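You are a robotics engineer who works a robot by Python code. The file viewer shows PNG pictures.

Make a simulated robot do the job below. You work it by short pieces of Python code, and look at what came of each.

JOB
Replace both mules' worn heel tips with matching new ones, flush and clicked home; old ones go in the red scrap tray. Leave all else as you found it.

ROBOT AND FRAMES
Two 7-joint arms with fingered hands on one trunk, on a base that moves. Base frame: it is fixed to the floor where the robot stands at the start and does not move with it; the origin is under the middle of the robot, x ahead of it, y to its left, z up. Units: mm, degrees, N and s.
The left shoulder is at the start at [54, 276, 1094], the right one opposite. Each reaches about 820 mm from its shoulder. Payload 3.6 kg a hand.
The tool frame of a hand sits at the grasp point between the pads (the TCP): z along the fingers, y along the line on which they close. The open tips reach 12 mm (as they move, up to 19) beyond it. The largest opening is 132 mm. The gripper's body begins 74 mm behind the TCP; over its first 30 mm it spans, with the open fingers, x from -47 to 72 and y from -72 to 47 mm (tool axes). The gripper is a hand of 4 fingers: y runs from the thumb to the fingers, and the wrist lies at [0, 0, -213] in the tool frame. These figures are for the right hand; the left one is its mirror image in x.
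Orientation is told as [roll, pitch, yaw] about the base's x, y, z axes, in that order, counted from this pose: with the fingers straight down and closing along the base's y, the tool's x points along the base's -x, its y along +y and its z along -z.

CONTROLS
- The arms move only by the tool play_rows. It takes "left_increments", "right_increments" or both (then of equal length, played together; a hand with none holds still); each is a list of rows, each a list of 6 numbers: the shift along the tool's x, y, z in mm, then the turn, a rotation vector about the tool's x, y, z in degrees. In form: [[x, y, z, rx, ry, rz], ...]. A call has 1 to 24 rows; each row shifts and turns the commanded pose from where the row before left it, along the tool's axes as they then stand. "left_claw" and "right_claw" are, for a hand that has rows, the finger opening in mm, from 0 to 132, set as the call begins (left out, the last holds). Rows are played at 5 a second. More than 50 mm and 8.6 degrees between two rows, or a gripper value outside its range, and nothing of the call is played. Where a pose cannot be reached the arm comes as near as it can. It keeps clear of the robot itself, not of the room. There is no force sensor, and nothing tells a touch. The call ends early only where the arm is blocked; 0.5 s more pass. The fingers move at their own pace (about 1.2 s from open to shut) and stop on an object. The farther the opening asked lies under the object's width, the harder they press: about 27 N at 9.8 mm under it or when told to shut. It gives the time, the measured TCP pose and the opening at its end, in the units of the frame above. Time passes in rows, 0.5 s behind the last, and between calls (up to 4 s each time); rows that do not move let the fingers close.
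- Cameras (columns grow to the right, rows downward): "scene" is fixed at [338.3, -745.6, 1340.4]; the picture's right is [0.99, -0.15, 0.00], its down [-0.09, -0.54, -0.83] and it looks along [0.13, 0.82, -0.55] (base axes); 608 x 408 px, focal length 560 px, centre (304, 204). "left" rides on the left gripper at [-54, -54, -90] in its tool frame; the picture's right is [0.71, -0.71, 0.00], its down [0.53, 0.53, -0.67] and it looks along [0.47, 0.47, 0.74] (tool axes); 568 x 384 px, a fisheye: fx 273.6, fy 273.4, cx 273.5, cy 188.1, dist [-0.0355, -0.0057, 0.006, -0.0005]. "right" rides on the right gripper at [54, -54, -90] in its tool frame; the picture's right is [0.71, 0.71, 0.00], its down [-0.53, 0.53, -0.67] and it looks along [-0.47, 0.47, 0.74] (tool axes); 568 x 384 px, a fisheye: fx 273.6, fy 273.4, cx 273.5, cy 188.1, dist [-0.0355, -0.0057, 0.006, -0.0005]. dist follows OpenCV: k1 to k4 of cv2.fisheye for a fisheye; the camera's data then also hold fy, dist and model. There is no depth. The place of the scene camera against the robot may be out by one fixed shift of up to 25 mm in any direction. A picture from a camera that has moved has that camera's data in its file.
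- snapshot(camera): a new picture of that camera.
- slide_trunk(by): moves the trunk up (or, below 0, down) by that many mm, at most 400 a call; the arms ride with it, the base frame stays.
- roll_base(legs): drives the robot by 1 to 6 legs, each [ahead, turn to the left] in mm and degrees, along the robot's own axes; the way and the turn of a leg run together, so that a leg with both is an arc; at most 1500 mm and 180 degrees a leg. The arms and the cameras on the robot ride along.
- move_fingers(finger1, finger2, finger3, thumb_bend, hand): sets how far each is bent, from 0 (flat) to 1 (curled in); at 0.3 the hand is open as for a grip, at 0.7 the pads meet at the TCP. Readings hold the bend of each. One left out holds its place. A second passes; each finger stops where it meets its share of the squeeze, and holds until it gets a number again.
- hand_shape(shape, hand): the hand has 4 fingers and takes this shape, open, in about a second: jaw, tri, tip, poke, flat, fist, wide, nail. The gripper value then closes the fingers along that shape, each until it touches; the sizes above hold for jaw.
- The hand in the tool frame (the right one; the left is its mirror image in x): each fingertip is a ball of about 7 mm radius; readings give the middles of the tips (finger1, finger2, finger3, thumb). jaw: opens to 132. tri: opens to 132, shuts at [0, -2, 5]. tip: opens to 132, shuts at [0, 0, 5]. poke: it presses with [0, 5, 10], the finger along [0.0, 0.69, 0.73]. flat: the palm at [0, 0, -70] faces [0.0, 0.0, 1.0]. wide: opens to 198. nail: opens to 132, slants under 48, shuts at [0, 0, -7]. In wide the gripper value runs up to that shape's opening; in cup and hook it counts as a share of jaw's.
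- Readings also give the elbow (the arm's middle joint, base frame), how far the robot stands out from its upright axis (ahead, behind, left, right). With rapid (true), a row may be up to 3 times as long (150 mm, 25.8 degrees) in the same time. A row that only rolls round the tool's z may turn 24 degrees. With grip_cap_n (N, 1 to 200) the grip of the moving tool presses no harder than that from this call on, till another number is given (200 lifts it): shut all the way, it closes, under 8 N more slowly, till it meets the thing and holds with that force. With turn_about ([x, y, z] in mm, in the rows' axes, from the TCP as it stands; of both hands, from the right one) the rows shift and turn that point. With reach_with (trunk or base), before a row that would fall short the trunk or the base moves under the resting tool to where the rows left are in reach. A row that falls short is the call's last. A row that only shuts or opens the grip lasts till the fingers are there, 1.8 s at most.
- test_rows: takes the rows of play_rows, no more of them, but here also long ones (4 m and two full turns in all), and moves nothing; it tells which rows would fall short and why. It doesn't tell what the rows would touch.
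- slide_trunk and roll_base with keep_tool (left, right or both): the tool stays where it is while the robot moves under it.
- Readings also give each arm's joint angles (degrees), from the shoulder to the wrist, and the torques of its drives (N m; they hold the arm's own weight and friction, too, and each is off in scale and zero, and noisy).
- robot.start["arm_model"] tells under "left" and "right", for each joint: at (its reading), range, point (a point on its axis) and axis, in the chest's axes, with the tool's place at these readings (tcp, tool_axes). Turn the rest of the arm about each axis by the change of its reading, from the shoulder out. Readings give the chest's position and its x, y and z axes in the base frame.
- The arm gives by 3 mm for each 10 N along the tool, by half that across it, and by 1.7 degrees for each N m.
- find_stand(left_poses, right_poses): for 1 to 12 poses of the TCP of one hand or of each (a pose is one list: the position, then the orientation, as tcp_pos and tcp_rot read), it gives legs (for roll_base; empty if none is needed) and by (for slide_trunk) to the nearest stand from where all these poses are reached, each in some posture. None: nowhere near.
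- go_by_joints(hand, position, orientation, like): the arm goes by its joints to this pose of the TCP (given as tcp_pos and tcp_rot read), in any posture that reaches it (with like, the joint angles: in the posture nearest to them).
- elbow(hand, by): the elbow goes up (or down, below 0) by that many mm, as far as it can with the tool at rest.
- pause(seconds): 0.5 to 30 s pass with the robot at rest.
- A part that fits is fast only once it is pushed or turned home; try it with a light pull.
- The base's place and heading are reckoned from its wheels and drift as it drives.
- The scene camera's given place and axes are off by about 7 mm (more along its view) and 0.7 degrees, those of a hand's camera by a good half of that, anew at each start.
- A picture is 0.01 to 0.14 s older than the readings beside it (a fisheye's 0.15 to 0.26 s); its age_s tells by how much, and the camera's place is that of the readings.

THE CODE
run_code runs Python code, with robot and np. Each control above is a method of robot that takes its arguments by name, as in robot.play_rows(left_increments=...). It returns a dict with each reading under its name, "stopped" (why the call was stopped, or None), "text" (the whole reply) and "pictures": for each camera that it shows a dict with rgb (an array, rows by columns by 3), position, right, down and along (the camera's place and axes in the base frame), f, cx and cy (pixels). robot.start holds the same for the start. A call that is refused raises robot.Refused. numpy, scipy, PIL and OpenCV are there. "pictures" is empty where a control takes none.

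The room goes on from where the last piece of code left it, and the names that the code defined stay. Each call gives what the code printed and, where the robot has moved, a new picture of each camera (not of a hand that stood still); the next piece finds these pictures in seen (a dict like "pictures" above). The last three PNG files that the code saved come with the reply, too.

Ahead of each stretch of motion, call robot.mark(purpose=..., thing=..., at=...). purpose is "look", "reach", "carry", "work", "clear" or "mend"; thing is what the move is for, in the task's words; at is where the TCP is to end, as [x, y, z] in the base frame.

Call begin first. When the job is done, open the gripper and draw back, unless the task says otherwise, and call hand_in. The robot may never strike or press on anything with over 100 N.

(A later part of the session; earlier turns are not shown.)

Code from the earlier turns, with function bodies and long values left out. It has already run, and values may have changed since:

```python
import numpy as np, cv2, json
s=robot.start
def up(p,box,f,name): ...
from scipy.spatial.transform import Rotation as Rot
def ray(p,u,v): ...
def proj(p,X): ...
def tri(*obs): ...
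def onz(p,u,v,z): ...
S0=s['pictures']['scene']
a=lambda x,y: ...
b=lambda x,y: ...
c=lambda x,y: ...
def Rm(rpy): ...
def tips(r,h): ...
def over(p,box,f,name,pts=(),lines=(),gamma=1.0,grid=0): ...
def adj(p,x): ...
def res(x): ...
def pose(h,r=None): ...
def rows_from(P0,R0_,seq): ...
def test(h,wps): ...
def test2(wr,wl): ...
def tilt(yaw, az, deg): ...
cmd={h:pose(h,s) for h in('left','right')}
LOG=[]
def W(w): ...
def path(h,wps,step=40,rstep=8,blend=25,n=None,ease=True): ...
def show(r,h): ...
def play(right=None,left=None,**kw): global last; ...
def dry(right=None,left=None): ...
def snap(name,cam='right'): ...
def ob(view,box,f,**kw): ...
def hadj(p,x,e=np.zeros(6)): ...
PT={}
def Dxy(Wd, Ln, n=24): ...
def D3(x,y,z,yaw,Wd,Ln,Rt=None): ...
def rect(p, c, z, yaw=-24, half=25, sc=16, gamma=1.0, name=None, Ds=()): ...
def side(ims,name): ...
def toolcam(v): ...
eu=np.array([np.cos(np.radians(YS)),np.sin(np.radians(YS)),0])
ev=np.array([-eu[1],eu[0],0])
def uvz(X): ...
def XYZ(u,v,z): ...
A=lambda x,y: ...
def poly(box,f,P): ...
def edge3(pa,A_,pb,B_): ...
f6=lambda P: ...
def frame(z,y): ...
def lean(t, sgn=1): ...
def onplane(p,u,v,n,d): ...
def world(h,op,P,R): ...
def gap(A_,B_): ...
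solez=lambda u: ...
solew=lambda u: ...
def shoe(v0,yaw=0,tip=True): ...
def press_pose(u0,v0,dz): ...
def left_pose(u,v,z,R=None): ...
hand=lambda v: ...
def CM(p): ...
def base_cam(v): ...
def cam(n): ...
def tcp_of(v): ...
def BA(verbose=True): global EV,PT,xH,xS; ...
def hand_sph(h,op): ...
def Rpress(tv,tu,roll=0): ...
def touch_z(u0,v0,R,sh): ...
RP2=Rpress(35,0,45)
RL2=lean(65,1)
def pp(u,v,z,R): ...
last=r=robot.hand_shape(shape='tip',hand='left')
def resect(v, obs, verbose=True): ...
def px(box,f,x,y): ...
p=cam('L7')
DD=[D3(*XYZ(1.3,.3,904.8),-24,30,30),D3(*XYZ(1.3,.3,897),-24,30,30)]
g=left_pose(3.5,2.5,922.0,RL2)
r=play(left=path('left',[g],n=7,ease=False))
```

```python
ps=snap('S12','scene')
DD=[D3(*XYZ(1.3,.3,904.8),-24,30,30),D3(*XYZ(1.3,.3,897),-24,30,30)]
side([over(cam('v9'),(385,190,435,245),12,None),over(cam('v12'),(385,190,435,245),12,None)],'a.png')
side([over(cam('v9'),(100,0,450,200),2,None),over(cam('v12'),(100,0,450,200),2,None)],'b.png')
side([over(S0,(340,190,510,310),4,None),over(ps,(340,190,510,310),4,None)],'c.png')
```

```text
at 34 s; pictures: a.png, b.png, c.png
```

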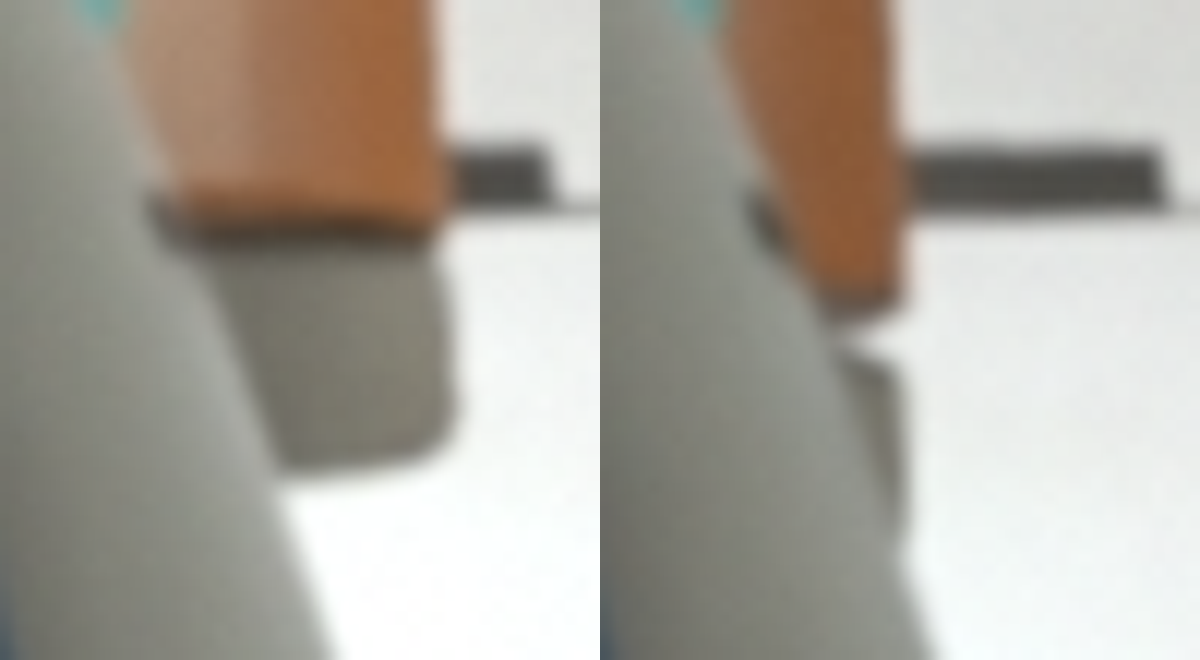

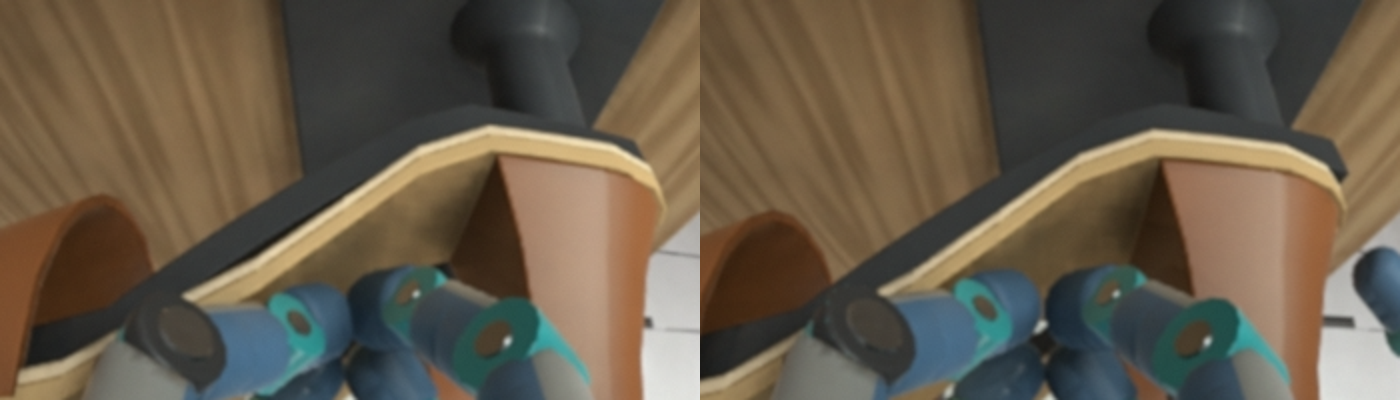

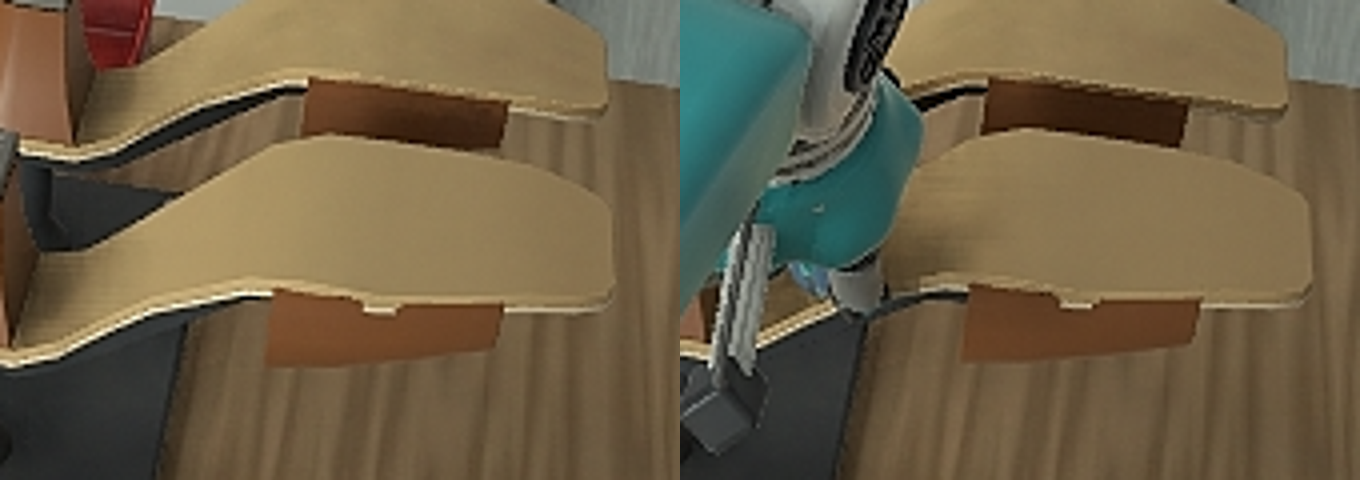

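```python
AM=s['arm_model']
def kin(h,r):
    m=AM[h];q=np.radians(np.array(r[h+'_joint angles'])-m['at']);P=np.array(m['point'],float);A_=np.array(m['axis'],float);T=np.array(m['tcp'],float)
    for i in range(7):
        Ri=Rot.from_rotvec(A_[i]/np.linalg.norm(A_[i])*q[i]).as_matrix()
        T=Ri@(T-P[i])+P[i]
        for j in range(i+1,7):P[j]=Ri@(P[j]-P[i])+P[i];A_[j]=Ri@A_[j]
    C=np.array(r['chest axes']).T;o=np.array(r['chest position'])
    return P@C.T+o,A_@C.T,C@T+o
def Jv(h,r):
    P,A_,T=kin(h,r);return np.cross(A_,T-P)/1000
def grav_reg(h,r):
    P,A_,T=kin(h,r);cols=[]
    for X,n in((P[3],3),(P[5],5),(T,7)):
        c=np.cross(A_,X-P)[:,2]/1000;c[n:]=0;cols.append(c)
    return np.array(cols).T
def force(h,r,r0):
    # force that the hand puts on the room, against the free reading r0
    g=grav_reg(h,r0);w=np.linalg.lstsq(g,np.array(r0[h+'_joint torques']),rcond=None)[0]
    d=np.array(r[h+'_joint torques'])-np.array(r0[h+'_joint torques'])-(grav_reg(h,r)-g)@w
    sg=np.array([.5,.5,.4,.4,.15,.15,.1]);F=np.linalg.lstsq(Jv(h,r)/sg[:,None],d/sg,rcond=None)[0]
    return np.array([F@eu,F@ev,F[2]]).round(1)
print(kin('right',last)[2],last['right_tcp_pos'])
r0=[r for r in LOG if abs(r['clock']-24.0)<.1][0]
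for r in LOG[-12:]: print(r['clock'],'R',force('right',r,r0),'L',force('left',r,LOG[-1]))
```

```text
[ 538.67548524 -152.35050617  883.21276337] [540.4, -151.5, 880.6]
12.6 R [-0.1 -0.4  0.1] L [-0.1  0.3  0. ]
15.8 R [ 3.5 -0.7 -5.5] L [-1.1  1.1  0.1]
17.3 R [ 5.1 -0.1 -6.2] L [-0.3  1.   0.1]
18.4 R [ 5.6  0.7 -7. ] L [-1.   0.5  0.2]
21.3 R [  4.4  -0.5 -10.3] L [-1.9  2.7  7.7]
22.9 R [ 6.1  0.  -4.9] L [-3.3  0.4 -2.5]
24.0 R [0. 0. 0.] L [-0.8  0.7 -1.1]
26.7 R [ 4.   0.6 -7.4] L [-0.1  0.1 -0.6]
29.9 R [  7.1  -0.4 -10.1] L [ 0.8  0.4 -0.7]
31.1 R [  7.7  -0.4 -10.3] L [-0.2  0.6 -0. ]
32.2 R [  7.8   0.2 -10.6] L [-3.3  0.4  0.7]
34.1 R [  8.1   0.1 -11.2] L [0. 0. 0.]
at 34 s; pictures: none, as the robot has not moved
```

```python
print([(r['clock'],r['chest position']) for r in LOG[::3]])
g=left_pose(6.5,2.0,899.0,RL2)
seq=[cmd['left']]*2+path('left',[g],n=5)+[W(g)]
rs=path('right',[pp(56.5+3.5,0,866-7.5,RP2)],n=5,ease=False)
robot.mark(purpose='mend',thing="near mule's worn heel tip",at=list(map(float,g[:3])))
r=play(left=seq,right=rs,left_claw=46)
print([uvz(t) for t in tips(last,'left')],force('right',r,r0))
pl=snap('L10','left');pr=snap('v13')
DD=[D3(*XYZ(4.8,.3,909.5),-24,30,30),D3(*XYZ(4.8,.3,901.7),-24,30,30),D3(*XYZ(4.8,.3,899.3),-24,30,30)]
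over(cam('L10'),(170,80,380,260),5,'a.png',tips(last,'left'),DD,gamma=.7)
over(cam('v13'),(330,40,520,330),3,'b.png',tips(last,'left'),DD)
```

```text
[(2.1, [13.4, 0.5, 1075.1]), (6.1, [13.5, 0.5, 1075.0]), (10.5, [13.6, 0.6, 1075.0]), (17.3, [12.9, 0.7, 1074.7]), (22.9, [13.0, 0.6, 1074.7]), (29.9, [12.2, 0.3, 1072.8]), (34.1, [12.3, -0.5, 1074.3])]
t 36.7 stopped None
right pos [540.1, -152.0, 877.7] rot [25.7, -24.8, 15.2] open 5.9 cmd [ 546.9 -156.3  862.6]
  tips [[10.2, -0.4, 7.0], [0.6, 8.8, 4.7], [-10.8, -0.2, 5.6], [0.6, -8.2, 4.3]] bend [0.68, 0.69, 0.68, 0.68]
  q [63.7, 54.6, -52.1, 97.5, -92.8, 62.7, 119.5] tq [2.99, 7.98, -0.81, -4.35, -3.1, 0.43, -0.03] elbow [291.8, -472.3, 1026.7]
left pos [494.8, -129.8, 903.6] rot [0.4, -65.0, -24.5] open 45.6 cmd [ 495.9 -128.3  901.1]
  tips [[-96.2, -0.6, -10.0], [0.1, 29.9, 5.6], [95.5, 1.0, -10.0], [0.1, -29.1, 5.0]] bend [0.05, 0.56, 0.06, 0.56]
  q [92.7, 13.4, -89.0, 99.2, -162.3, 75.0, 10.2] tq [10.97, 3.59, 5.97, -0.34, -0.83, -0.04, 0.0] elbow [362.3, 225.6, 1075.1]
[array([ 33.2,  -0.8, 995. ]), array([  6.7,  30. , 901.2]), array([-47.8,   1.5, 821.3]), array([  6. , -29. , 901.3])] [ 13.7   4.7 -19.2]
at 37 s; pictures: scene, left, a.png, b.png
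```

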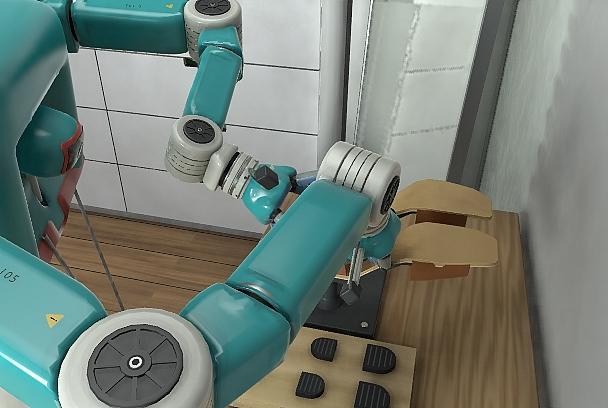

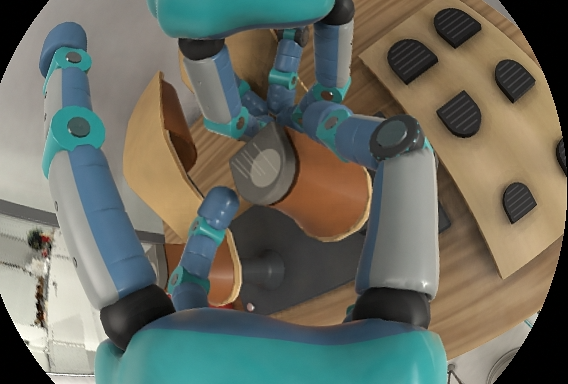

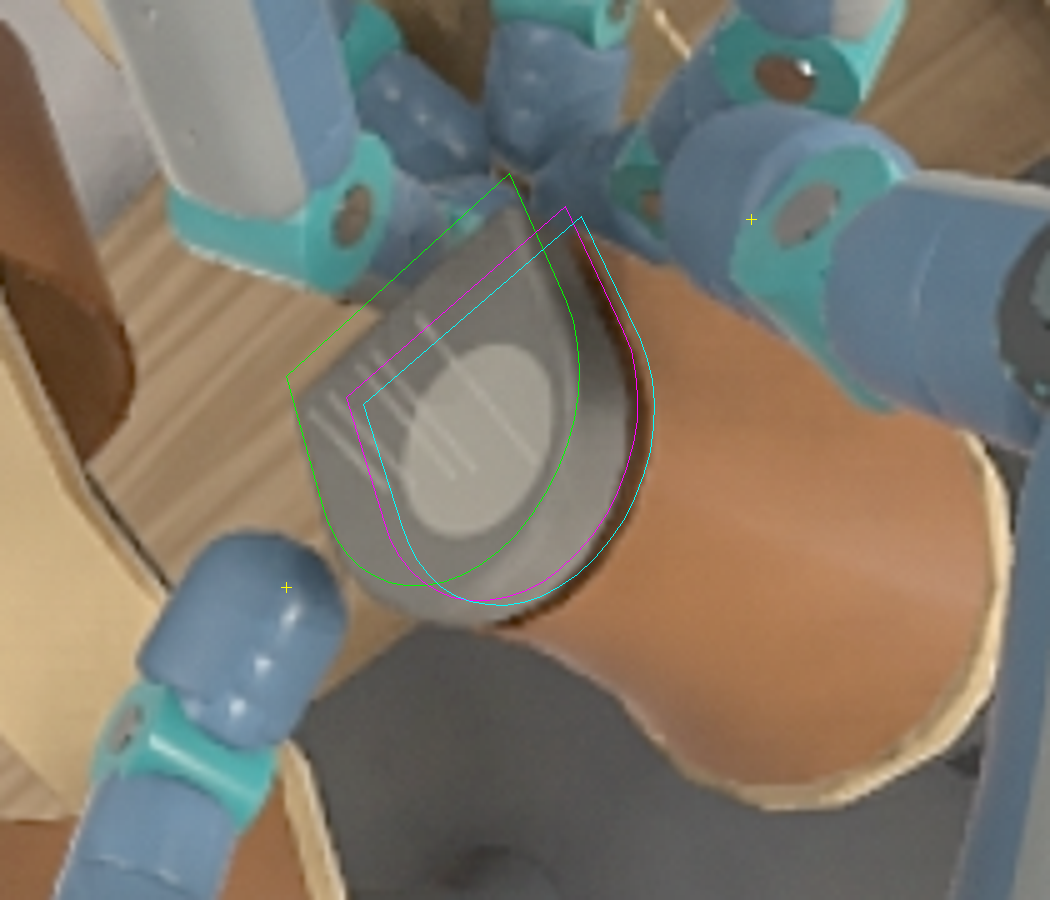

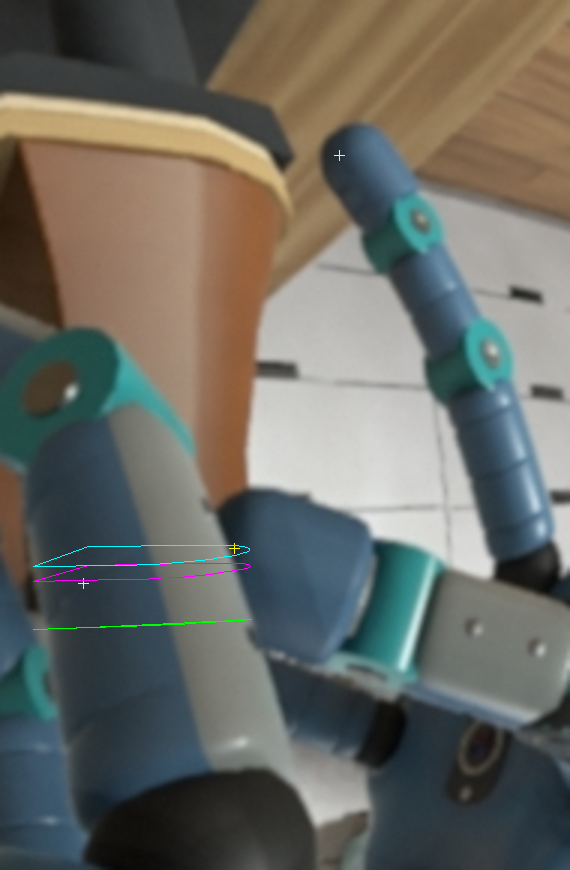

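```python
p=cam('L10');q=cam('v13');q12=cam('v12')
for z in(906,907,908,909,910):
    sp=uvz(onz(p,*px((170,80),5,477,441),z));c_=sp[:2]+[3.9,4.3]
    U=proj(q,D3(*XYZ(*c_,z-14),-24,30,30));U12=proj(q12,D3(*XYZ(*c_,z-10.3),-24,30,30))
    i=U12[:,0].argmax()
    print(z,c_,'back edge px',U[:,0].max().round(1),'seen',330+248/3-.5,'| v12',U12[i].round(1),'seen',385+308/12-.5,190+308/12-.5)
for k in('v9',): 
    U=proj(cam(k),D3(*XYZ(-2.5,2.3,897),-24,30,30));print(U[U[:,0].argmax()],385+443/12-.5,190+232/12-.5)
print(cam('L10')['position'],tcp_of('L10')[0])
over(p,(330,0,568,290),3,'a.png',list(PT.values()))
```

```text
906 [6.1 4.2] back edge px 405.6 seen 412.1666666666667 | v12 [405.6 209.5] seen 410.1666666666667 215.16666666666666
907 [5.3 3.5] back edge px 407.9 seen 412.1666666666667 | v12 [408.  211.5] seen 410.1666666666667 215.16666666666666
908 [4.6 2.9] back edge px 409.9 seen 412.1666666666667 | v12 [410.  213.5] seen 410.1666666666667 215.16666666666666
909 [3.8 2.2] back edge px 412.2 seen 412.1666666666667 | v12 [412.4 215.5] seen 410.1666666666667 215.16666666666666
910 [3.  1.6] back edge px 414.4 seen 412.1666666666667 | v12 [414.6 217.5] seen 410.1666666666667 215.16666666666666
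[423.94374548 209.47244874] 421.4166666666667 208.83333333333334
[ 417.38029597 -153.00615427  987.88322958] [ 495.03147895 -128.92538148  903.88746424]
at 37 s; pictures: a.png
```

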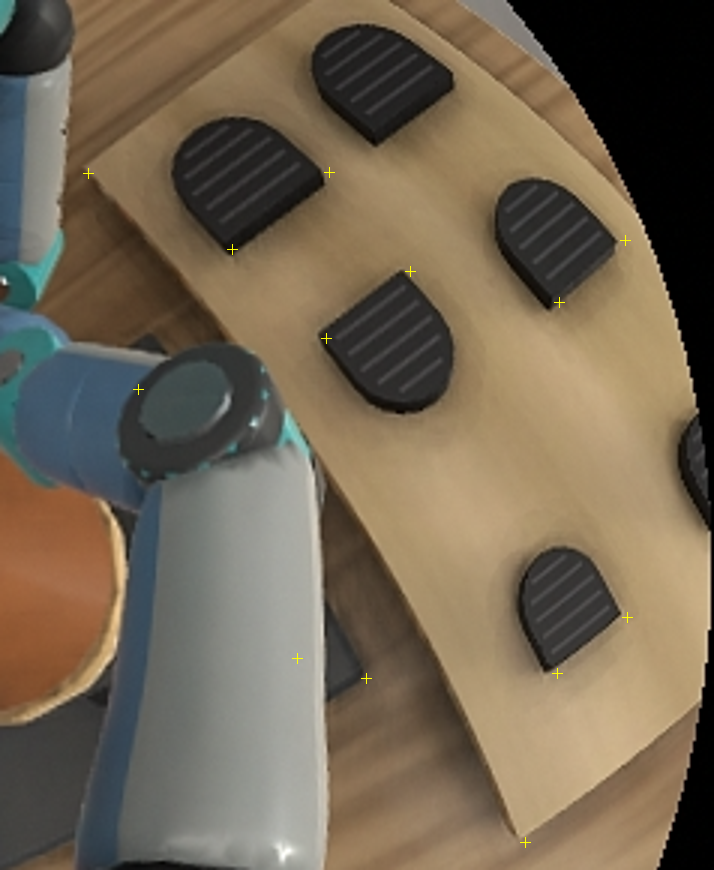

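```python
g=left_pose(6.0,3.5,898.0,RL2)
robot.mark(purpose='work',thing="near mule's worn heel tip",at=list(map(float,g[:3])))
r=play(left=[W(g)])
r=play(left=[W(g)],left_claw=0)
print([uvz(t) for t in tips(last,'left')],force('right',r,r0))
pl=snap('L11','left');pr=snap('v14')
DD=[D3(*XYZ(4,2.3,908.7),-24,30,30),D3(*XYZ(4,2.3,901),-24,30,30)]
over(cam('L11'),(170,80,380,260),5,'a.png',tips(last,'left'),DD,gamma=.7)
over(cam('v14'),(350,150,500,290),5,'b.png',tips(last,'left'),DD)
```

```text
t 37.3 stopped None
left pos [494.7, -127.9, 902.4] rot [0.4, -65.0, -24.5] open 45.6 cmd [ 496.1 -126.7  900.1]
  tips [[-96.2, -0.6, -10.0], [0.1, 29.9, 5.6], [95.5, 1.0, -10.0], [0.1, -29.1, 5.0]] bend [0.05, 0.56, 0.06, 0.56]
  q [92.5, 13.6, -89.1, 99.4, -162.5, 75.0, 10.3] tq [11.09, 3.17, 5.99, 0.03, -0.84, 0.04, -0.04] elbow [364.5, 227.2, 1074.1]
t 38.8 stopped None
left pos [494.4, -128.4, 903.0] rot [0.3, -65.0, -24.4] open 27.0 cmd [ 496.1 -126.7  900.1]
  tips [[-89.3, -0.1, -3.7], [0.3, 20.3, 5.2], [89.7, -0.3, -4.5], [-0.1, -17.9, 4.8]] bend [0.14, 0.62, 0.13, 0.62]
  q [92.5, 13.5, -89.1, 99.3, -162.5, 74.9, 10.3] tq [10.96, 3.21, 5.32, -0.06, -0.78, 0.42, 0.04] elbow [363.5, 222.3, 1074.0]
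[array([ 35. ,   0.9, 985.5]), array([  5.3,  21.6, 900.6]), array([-41.3,   1.2, 823.6]), array([  5. , -16.6, 901. ])] [ 15.4   4.2 -20.2]
at 39 s; pictures: scene, left, a.png, b.png
```

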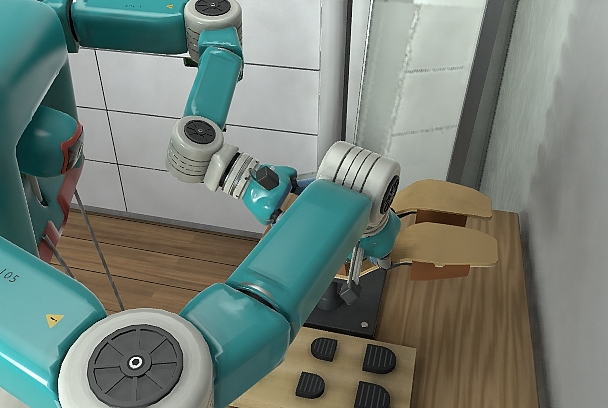

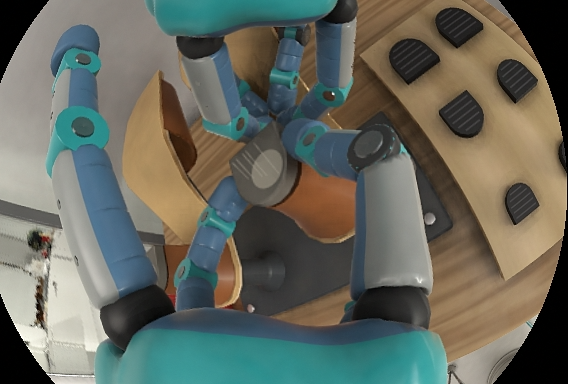

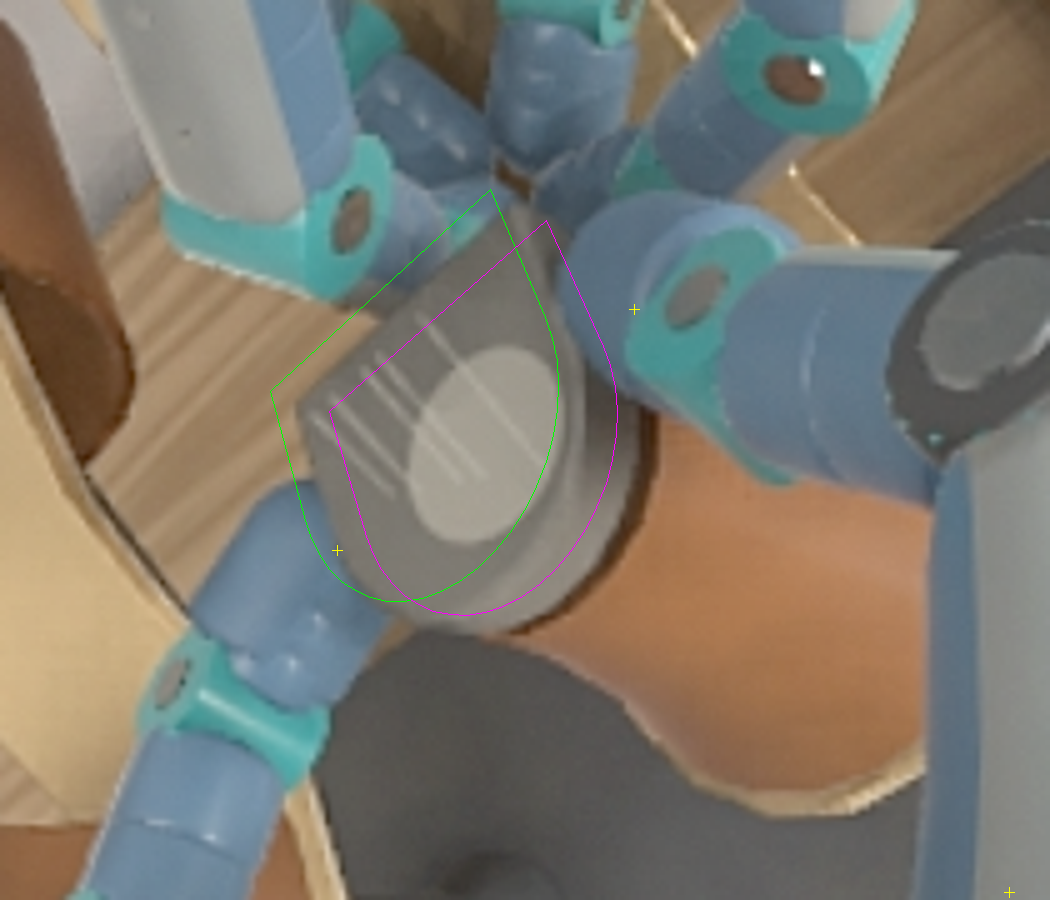

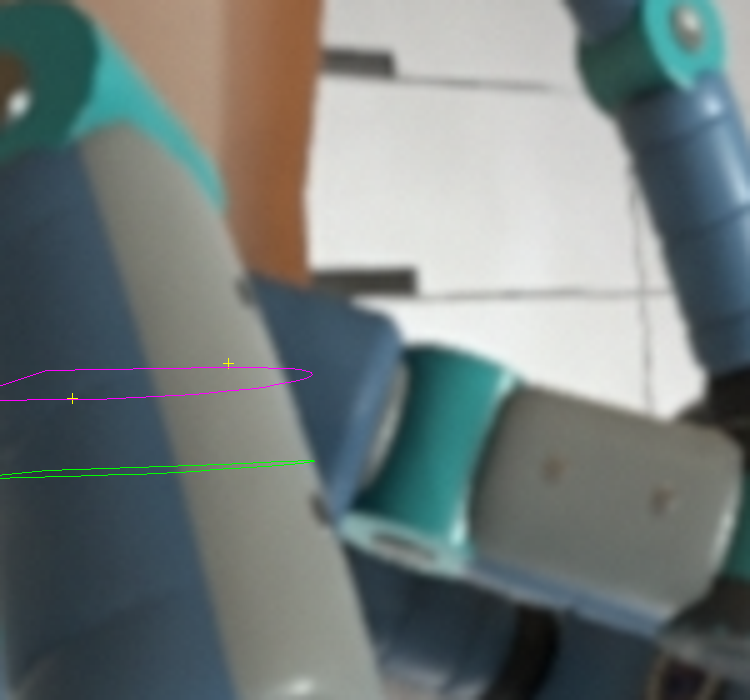

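```python
rl0=LOG[-2]
g=left_pose(5.5,3.5,908.0,RL2)
robot.mark(purpose='work',thing="near mule's worn heel tip",at=list(map(float,g[:3])))
r=play(left=path('left',[g],n=4,ease=False));show(r,['right'])
print([uvz(t) for t in tips(last,'left')],force('right',r,r0),force('left',r,rl0))
pl=snap('L12','left');pr=snap('v15')
side([over(cam(k),(190,90,350,240),4,None,gamma=.7) for k in('L11','L12')],'a.png')
over(cam('v15'),(330,40,520,330),3,'b.png')
```

```text
t 40.1 stopped None
left pos [495.9, -126.5, 907.0] rot [0.2, -64.5, -24.3] open 27.0 cmd [ 495.6 -126.5  910.1]
  tips [[-75.3, -0.9, 4.2], [0.3, 20.3, 5.2], [77.5, -0.3, 3.2], [-0.1, -17.9, 4.8]] bend [0.28, 0.62, 0.26, 0.62]
  q [93.0, 14.1, -88.6, 99.8, -161.3, 75.0, 9.7] tq [15.75, 4.83, 10.31, 0.36, -3.44, 0.59, -0.02] elbow [359.4, 230.7, 1074.5]
t 40.1 stopped None
right pos [541.3, -152.3, 879.3] rot [26.0, -24.9, 15.1] open 6.2 cmd [ 546.9 -156.3  862.6]
  tips [[10.2, -0.4, 7.0], [0.6, 8.8, 4.7], [-10.8, -0.2, 5.6], [0.6, -8.7, 4.2]] bend [0.68, 0.69, 0.68, 0.68]
  q [63.7, 54.6, -52.0, 97.8, -92.8, 62.5, 119.8] tq [2.05, 9.6, -1.45, -5.51, -3.95, 0.79, -0.13] elbow [288.9, -471.2, 1025.8]
[array([ 37.4,   2.5, 973.2]), array([  5.8,  23.9, 904.5]), array([-29.2,   3.5, 835.7]), array([  5.6, -14.3, 905. ])] [ 17.1   3.3 -21.2] [-1.8  0.5 13.2]
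at 40 s; pictures: scene, left, a.png, b.png
```

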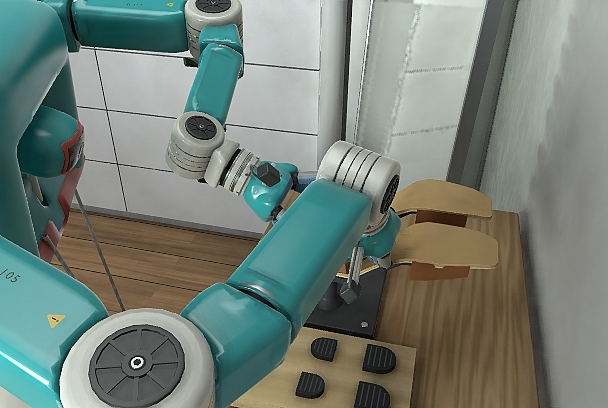

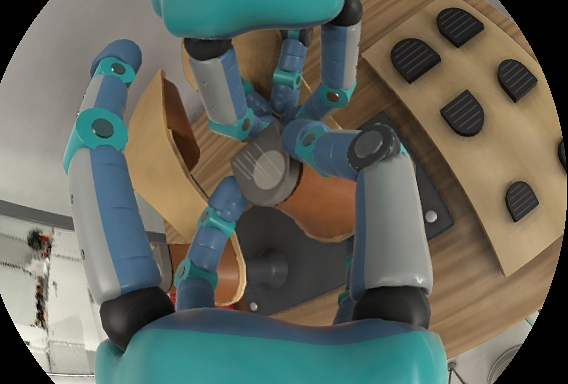

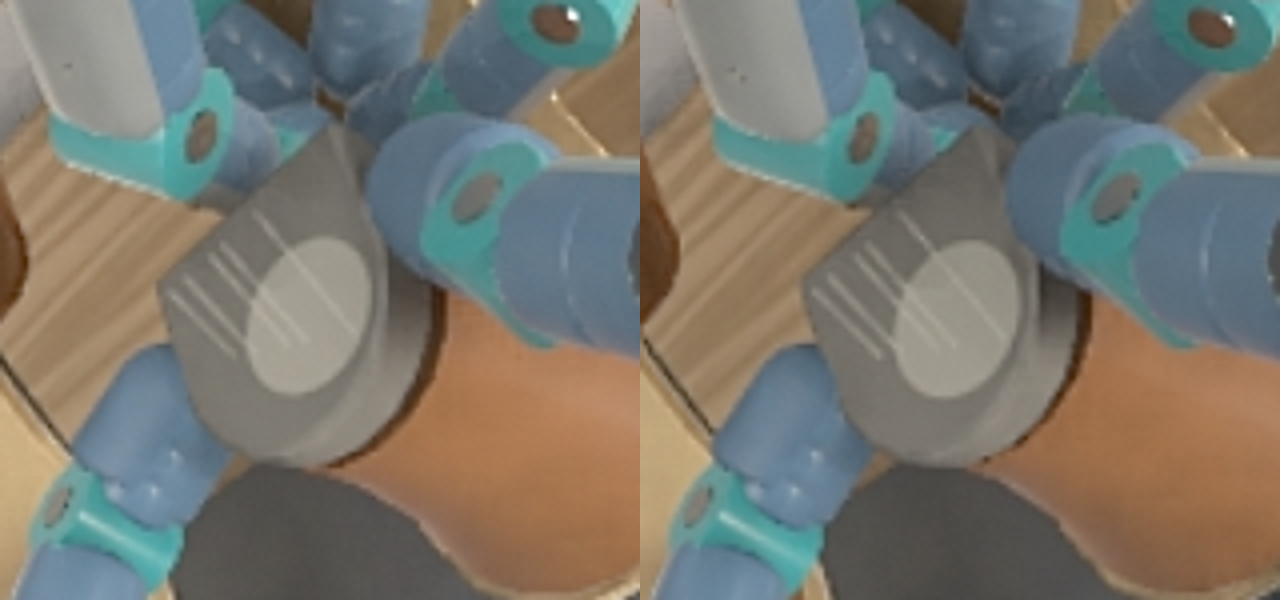

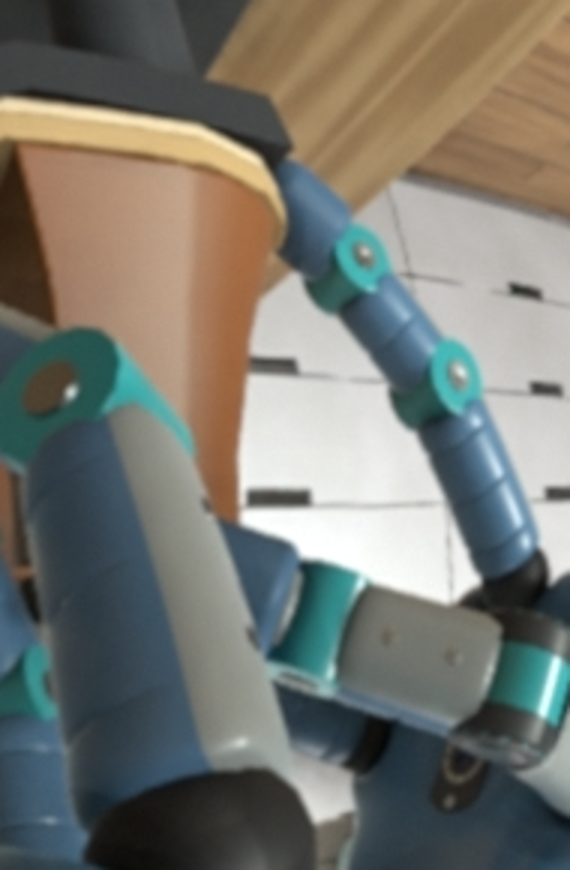

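```python
robot.mark(purpose='mend',thing="near mule's worn heel tip",at=list(map(float,cmd['left'][0])))
last=r=robot.move_fingers(finger1=0.1,finger3=0.1,hand='left');LOG.append(r);show(r,['left','right'])
print([uvz(t) for t in tips(last,'left')],force('right',r,r0),force('left',r,rl0))
pl=snap('L13','left');pr=snap('v16')
side([over(cam(k),(190,90,350,240),4,None,gamma=.7) for k in('L12','L13')],'a.png')
over(cam('v16'),(330,40,520,330),3,'b.png')
```

```text
t 41.2 stopped None
left pos [496.1, -126.3, 907.1] rot [0.2, -64.5, -24.3] open 79.5 cmd [ 495.6 -126.5  910.1]
  tips [[-91.9, 0.0, -6.3], [0.3, 20.3, 5.2], [92.9, -0.8, -7.4], [-0.1, -17.9, 4.8]] bend [0.1, 0.62, 0.07, 0.62]
  q [93.0, 14.2, -88.6, 99.9, -161.4, 74.9, 9.8] tq [15.63, 4.32, 10.03, 0.36, -3.57, 0.64, 0.03] elbow [359.4, 230.7, 1074.5]
right pos [541.4, -152.6, 879.4] rot [26.1, -24.9, 15.2] open 5.0 cmd [ 546.9 -156.3  862.6]
  tips [[10.2, -0.4, 7.0], [0.6, 8.8, 4.7], [-10.8, -0.2, 5.6], [-0.6, -7.3, 5.8]] bend [0.68, 0.69, 0.68, 0.69]
  q [63.7, 54.6, -52.0, 97.8, -92.6, 62.5, 119.6] tq [2.2, 9.36, -1.68, -5.34, -4.06, 0.86, -0.06] elbow [293.2, -472.9, 1023.4]
[array([ 35.2,   3.7, 992.8]), array([  5.9,  24.2, 904.6]), array([-45.3,   3.3, 826.4]), array([  5.7, -14. , 905.1])] [ 17.1   3.5 -21.6] [-1.7  0.3 13.2]
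at 41 s; pictures: scene, left, a.png, b.png
```

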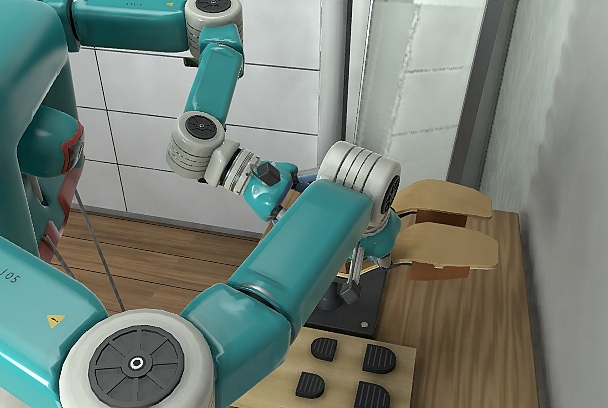

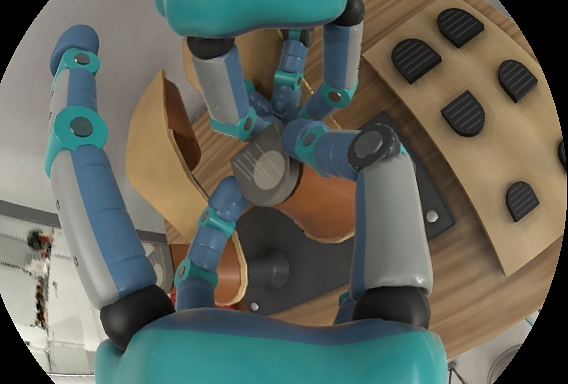

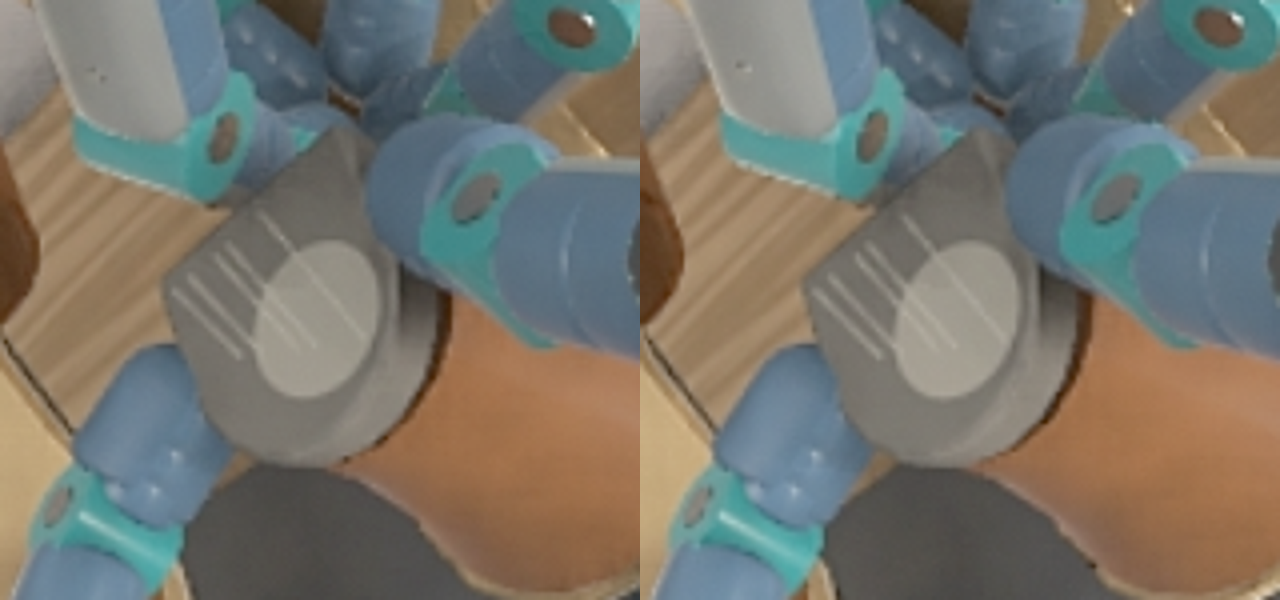

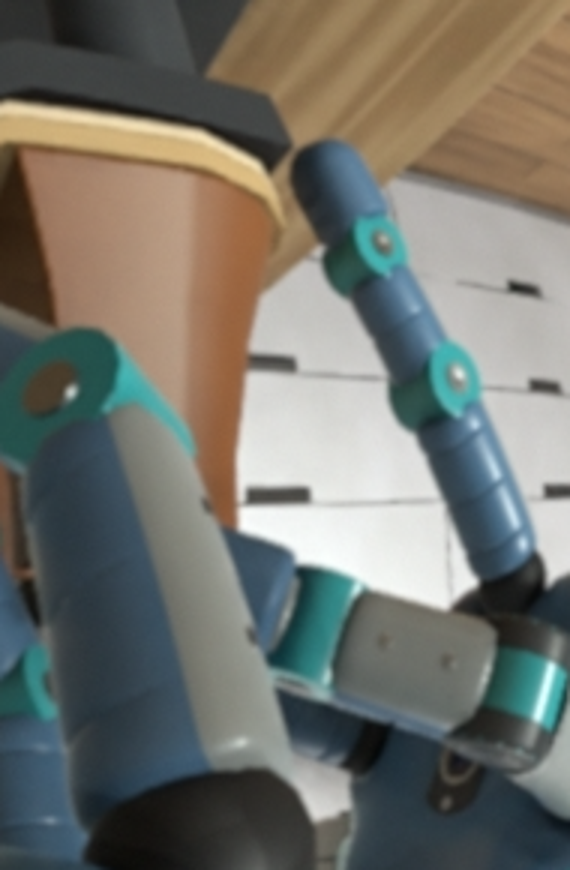

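```python
g=left_pose(5.0,3.5,912.0,RL2)
robot.mark(purpose='work',thing="near mule's worn heel tip",at=list(map(float,g[:3])))
r=play(left=path('left',[g],n=5,ease=False),right=path('right',[pp(60,-1,848.5,RP2)],n=5,ease=False))
print([uvz(t) for t in tips(last,'left')],force('right',r,r0),force('left',r,rl0))
pl=snap('L14','left');pr=snap('v17')
side([over(cam(k),(190,90,350,240),4,None,gamma=.7) for k in('L13','L14')],'a.png')
over(cam('v17'),(330,40,520,330),3,'b.png')
```

```text
t 42.7 stopped None
right pos [540.4, -151.8, 877.0] rot [25.7, -25.5, 15.3] open 5.4 cmd [ 546.5 -157.2  852.6]
  tips [[10.2, -0.4, 7.0], [-0.3, 9.7, 5.2], [-10.8, -0.2, 5.6], [0.4, -6.9, 4.5]] bend [0.68, 0.68, 0.68, 0.68]
  q [63.3, 54.5, -52.2, 98.0, -93.5, 61.9, 119.7] tq [-1.63, 9.9, -5.27, -6.78, -4.21, 1.94, -0.09] elbow [290.8, -473.9, 1022.4]
left pos [494.6, -126.3, 906.8] rot [0.3, -64.3, -24.3] open 79.5 cmd [ 495.2 -126.3  914.1]
  tips [[-91.9, 0.0, -6.3], [0.3, 20.3, 5.2], [93.7, 0.2, -7.9], [-0.1, -17.9, 4.8]] bend [0.1, 0.62, 0.07, 0.62]
  q [93.2, 14.2, -88.4, 99.8, -160.8, 74.9, 9.5] tq [17.2, 5.71, 12.24, -0.82, -4.6, 0.59, -0.01] elbow [364.3, 227.2, 1077.4]
[array([ 34.1,   3.1, 992.3]), array([  4.5,  23.6, 904.3]), array([-47.8,   3.7, 825.8]), array([  4.3, -14.6, 904.8])] [ 17.7   2.2 -29.4] [ 2.8 -0.5 16.6]
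at 43 s; pictures: scene, a.png, b.png
```

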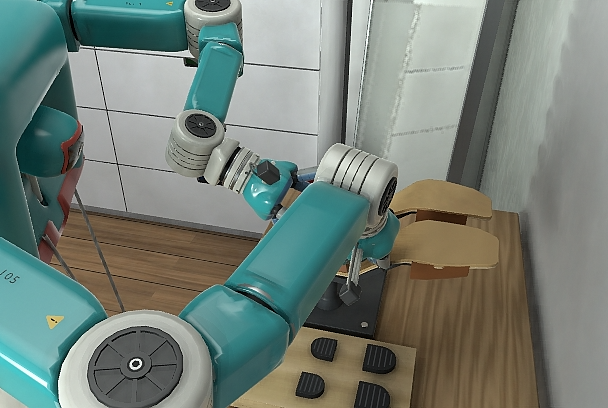

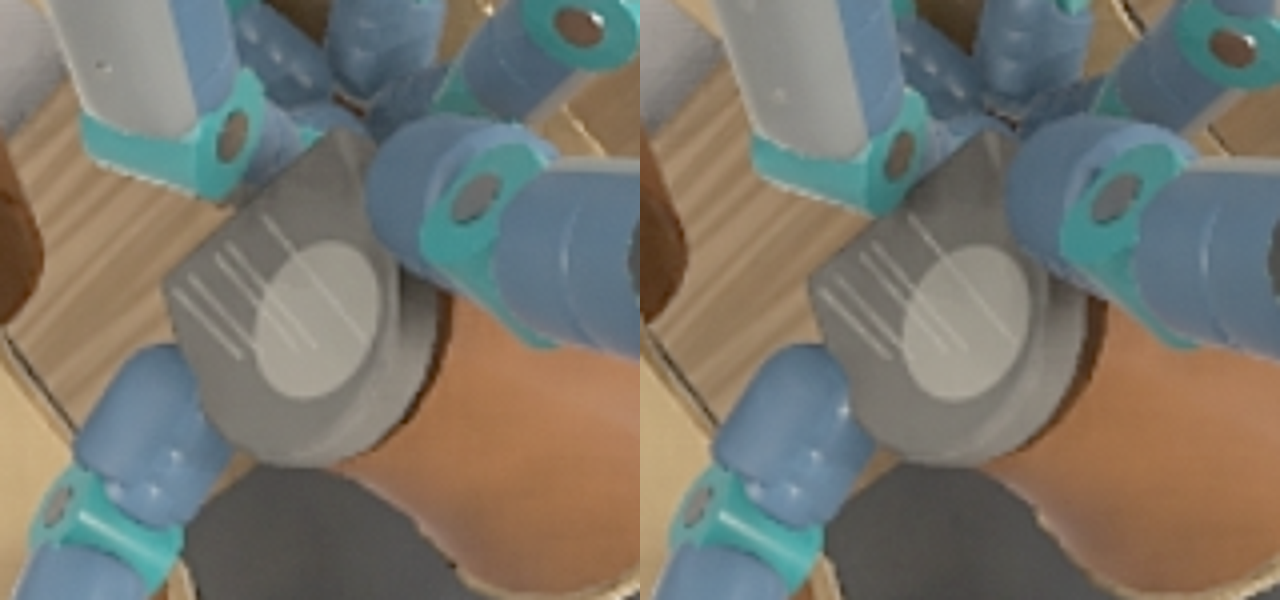

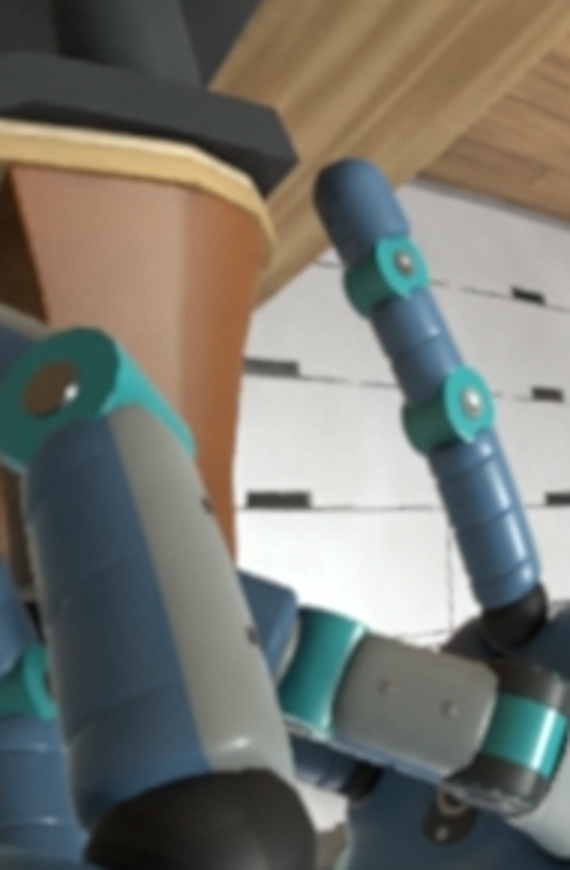

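```python
g=left_pose(4.5,3.5,919.0,RL2)
robot.mark(purpose='work',thing="near mule's worn heel tip",at=list(map(float,g[:3])))
r=play(left=path('left',[g],n=5,ease=False),right=path('right',[pp(60,-1,845,RP2)],n=2,ease=False))
print([uvz(t) for t in tips(last,'left')],force('right',r,r0),force('left',r,rl0))
pl=snap('L15','left');pr=snap('v18')
side([over(cam(k),(190,90,350,240),4,None,gamma=.7) for k in('L14','L15')],'a.png')
over(cam('v18'),(330,40,520,330),3,'b.png')
```

```text
t 44.8 stopped None
right pos [539.6, -150.4, 876.4] rot [25.5, -25.4, 15.3] open 5.0 cmd [ 546.5 -157.2  849.1]
  tips [[10.2, -0.4, 7.0], [-0.6, 9.2, 4.5], [-10.8, -0.2, 5.6], [0.4, -6.9, 4.5]] bend [0.68, 0.69, 0.68, 0.68]
  q [63.3, 54.4, -52.3, 97.9, -93.8, 61.9, 119.8] tq [-2.62, 9.95, -5.9, -6.86, -4.48, 2.05, -0.13] elbow [287.8, -471.8, 1023.9]
left pos [493.2, -126.7, 922.8] rot [0.3, -65.1, -24.3] open 77.3 cmd [ 494.7 -126.1  921.1]
  tips [[-91.9, 0.0, -6.3], [-0.1, 2.9, -3.7], [94.5, 0.4, -7.8], [0.1, -4.3, -2.3]] bend [0.1, 0.75, 0.06, 0.67]
  q [94.2, 14.7, -87.4, 100.6, -160.2, 75.6, 9.1] tq [10.83, 2.71, 5.83, 0.07, -0.82, 0.03, -0.01] elbow [362.7, 229.2, 1085.5]
[array([  31.8,    2.1, 1008.8]), array([ -4.5,   5.2, 924.5]), array([-48. ,   2.9, 840.4]), array([ -3.3,  -2. , 923.7])] [ 18.7   2.7 -31.4] [-0.6 -0.2 -0.3]
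at 45 s; pictures: scene, left, a.png, b.png
```

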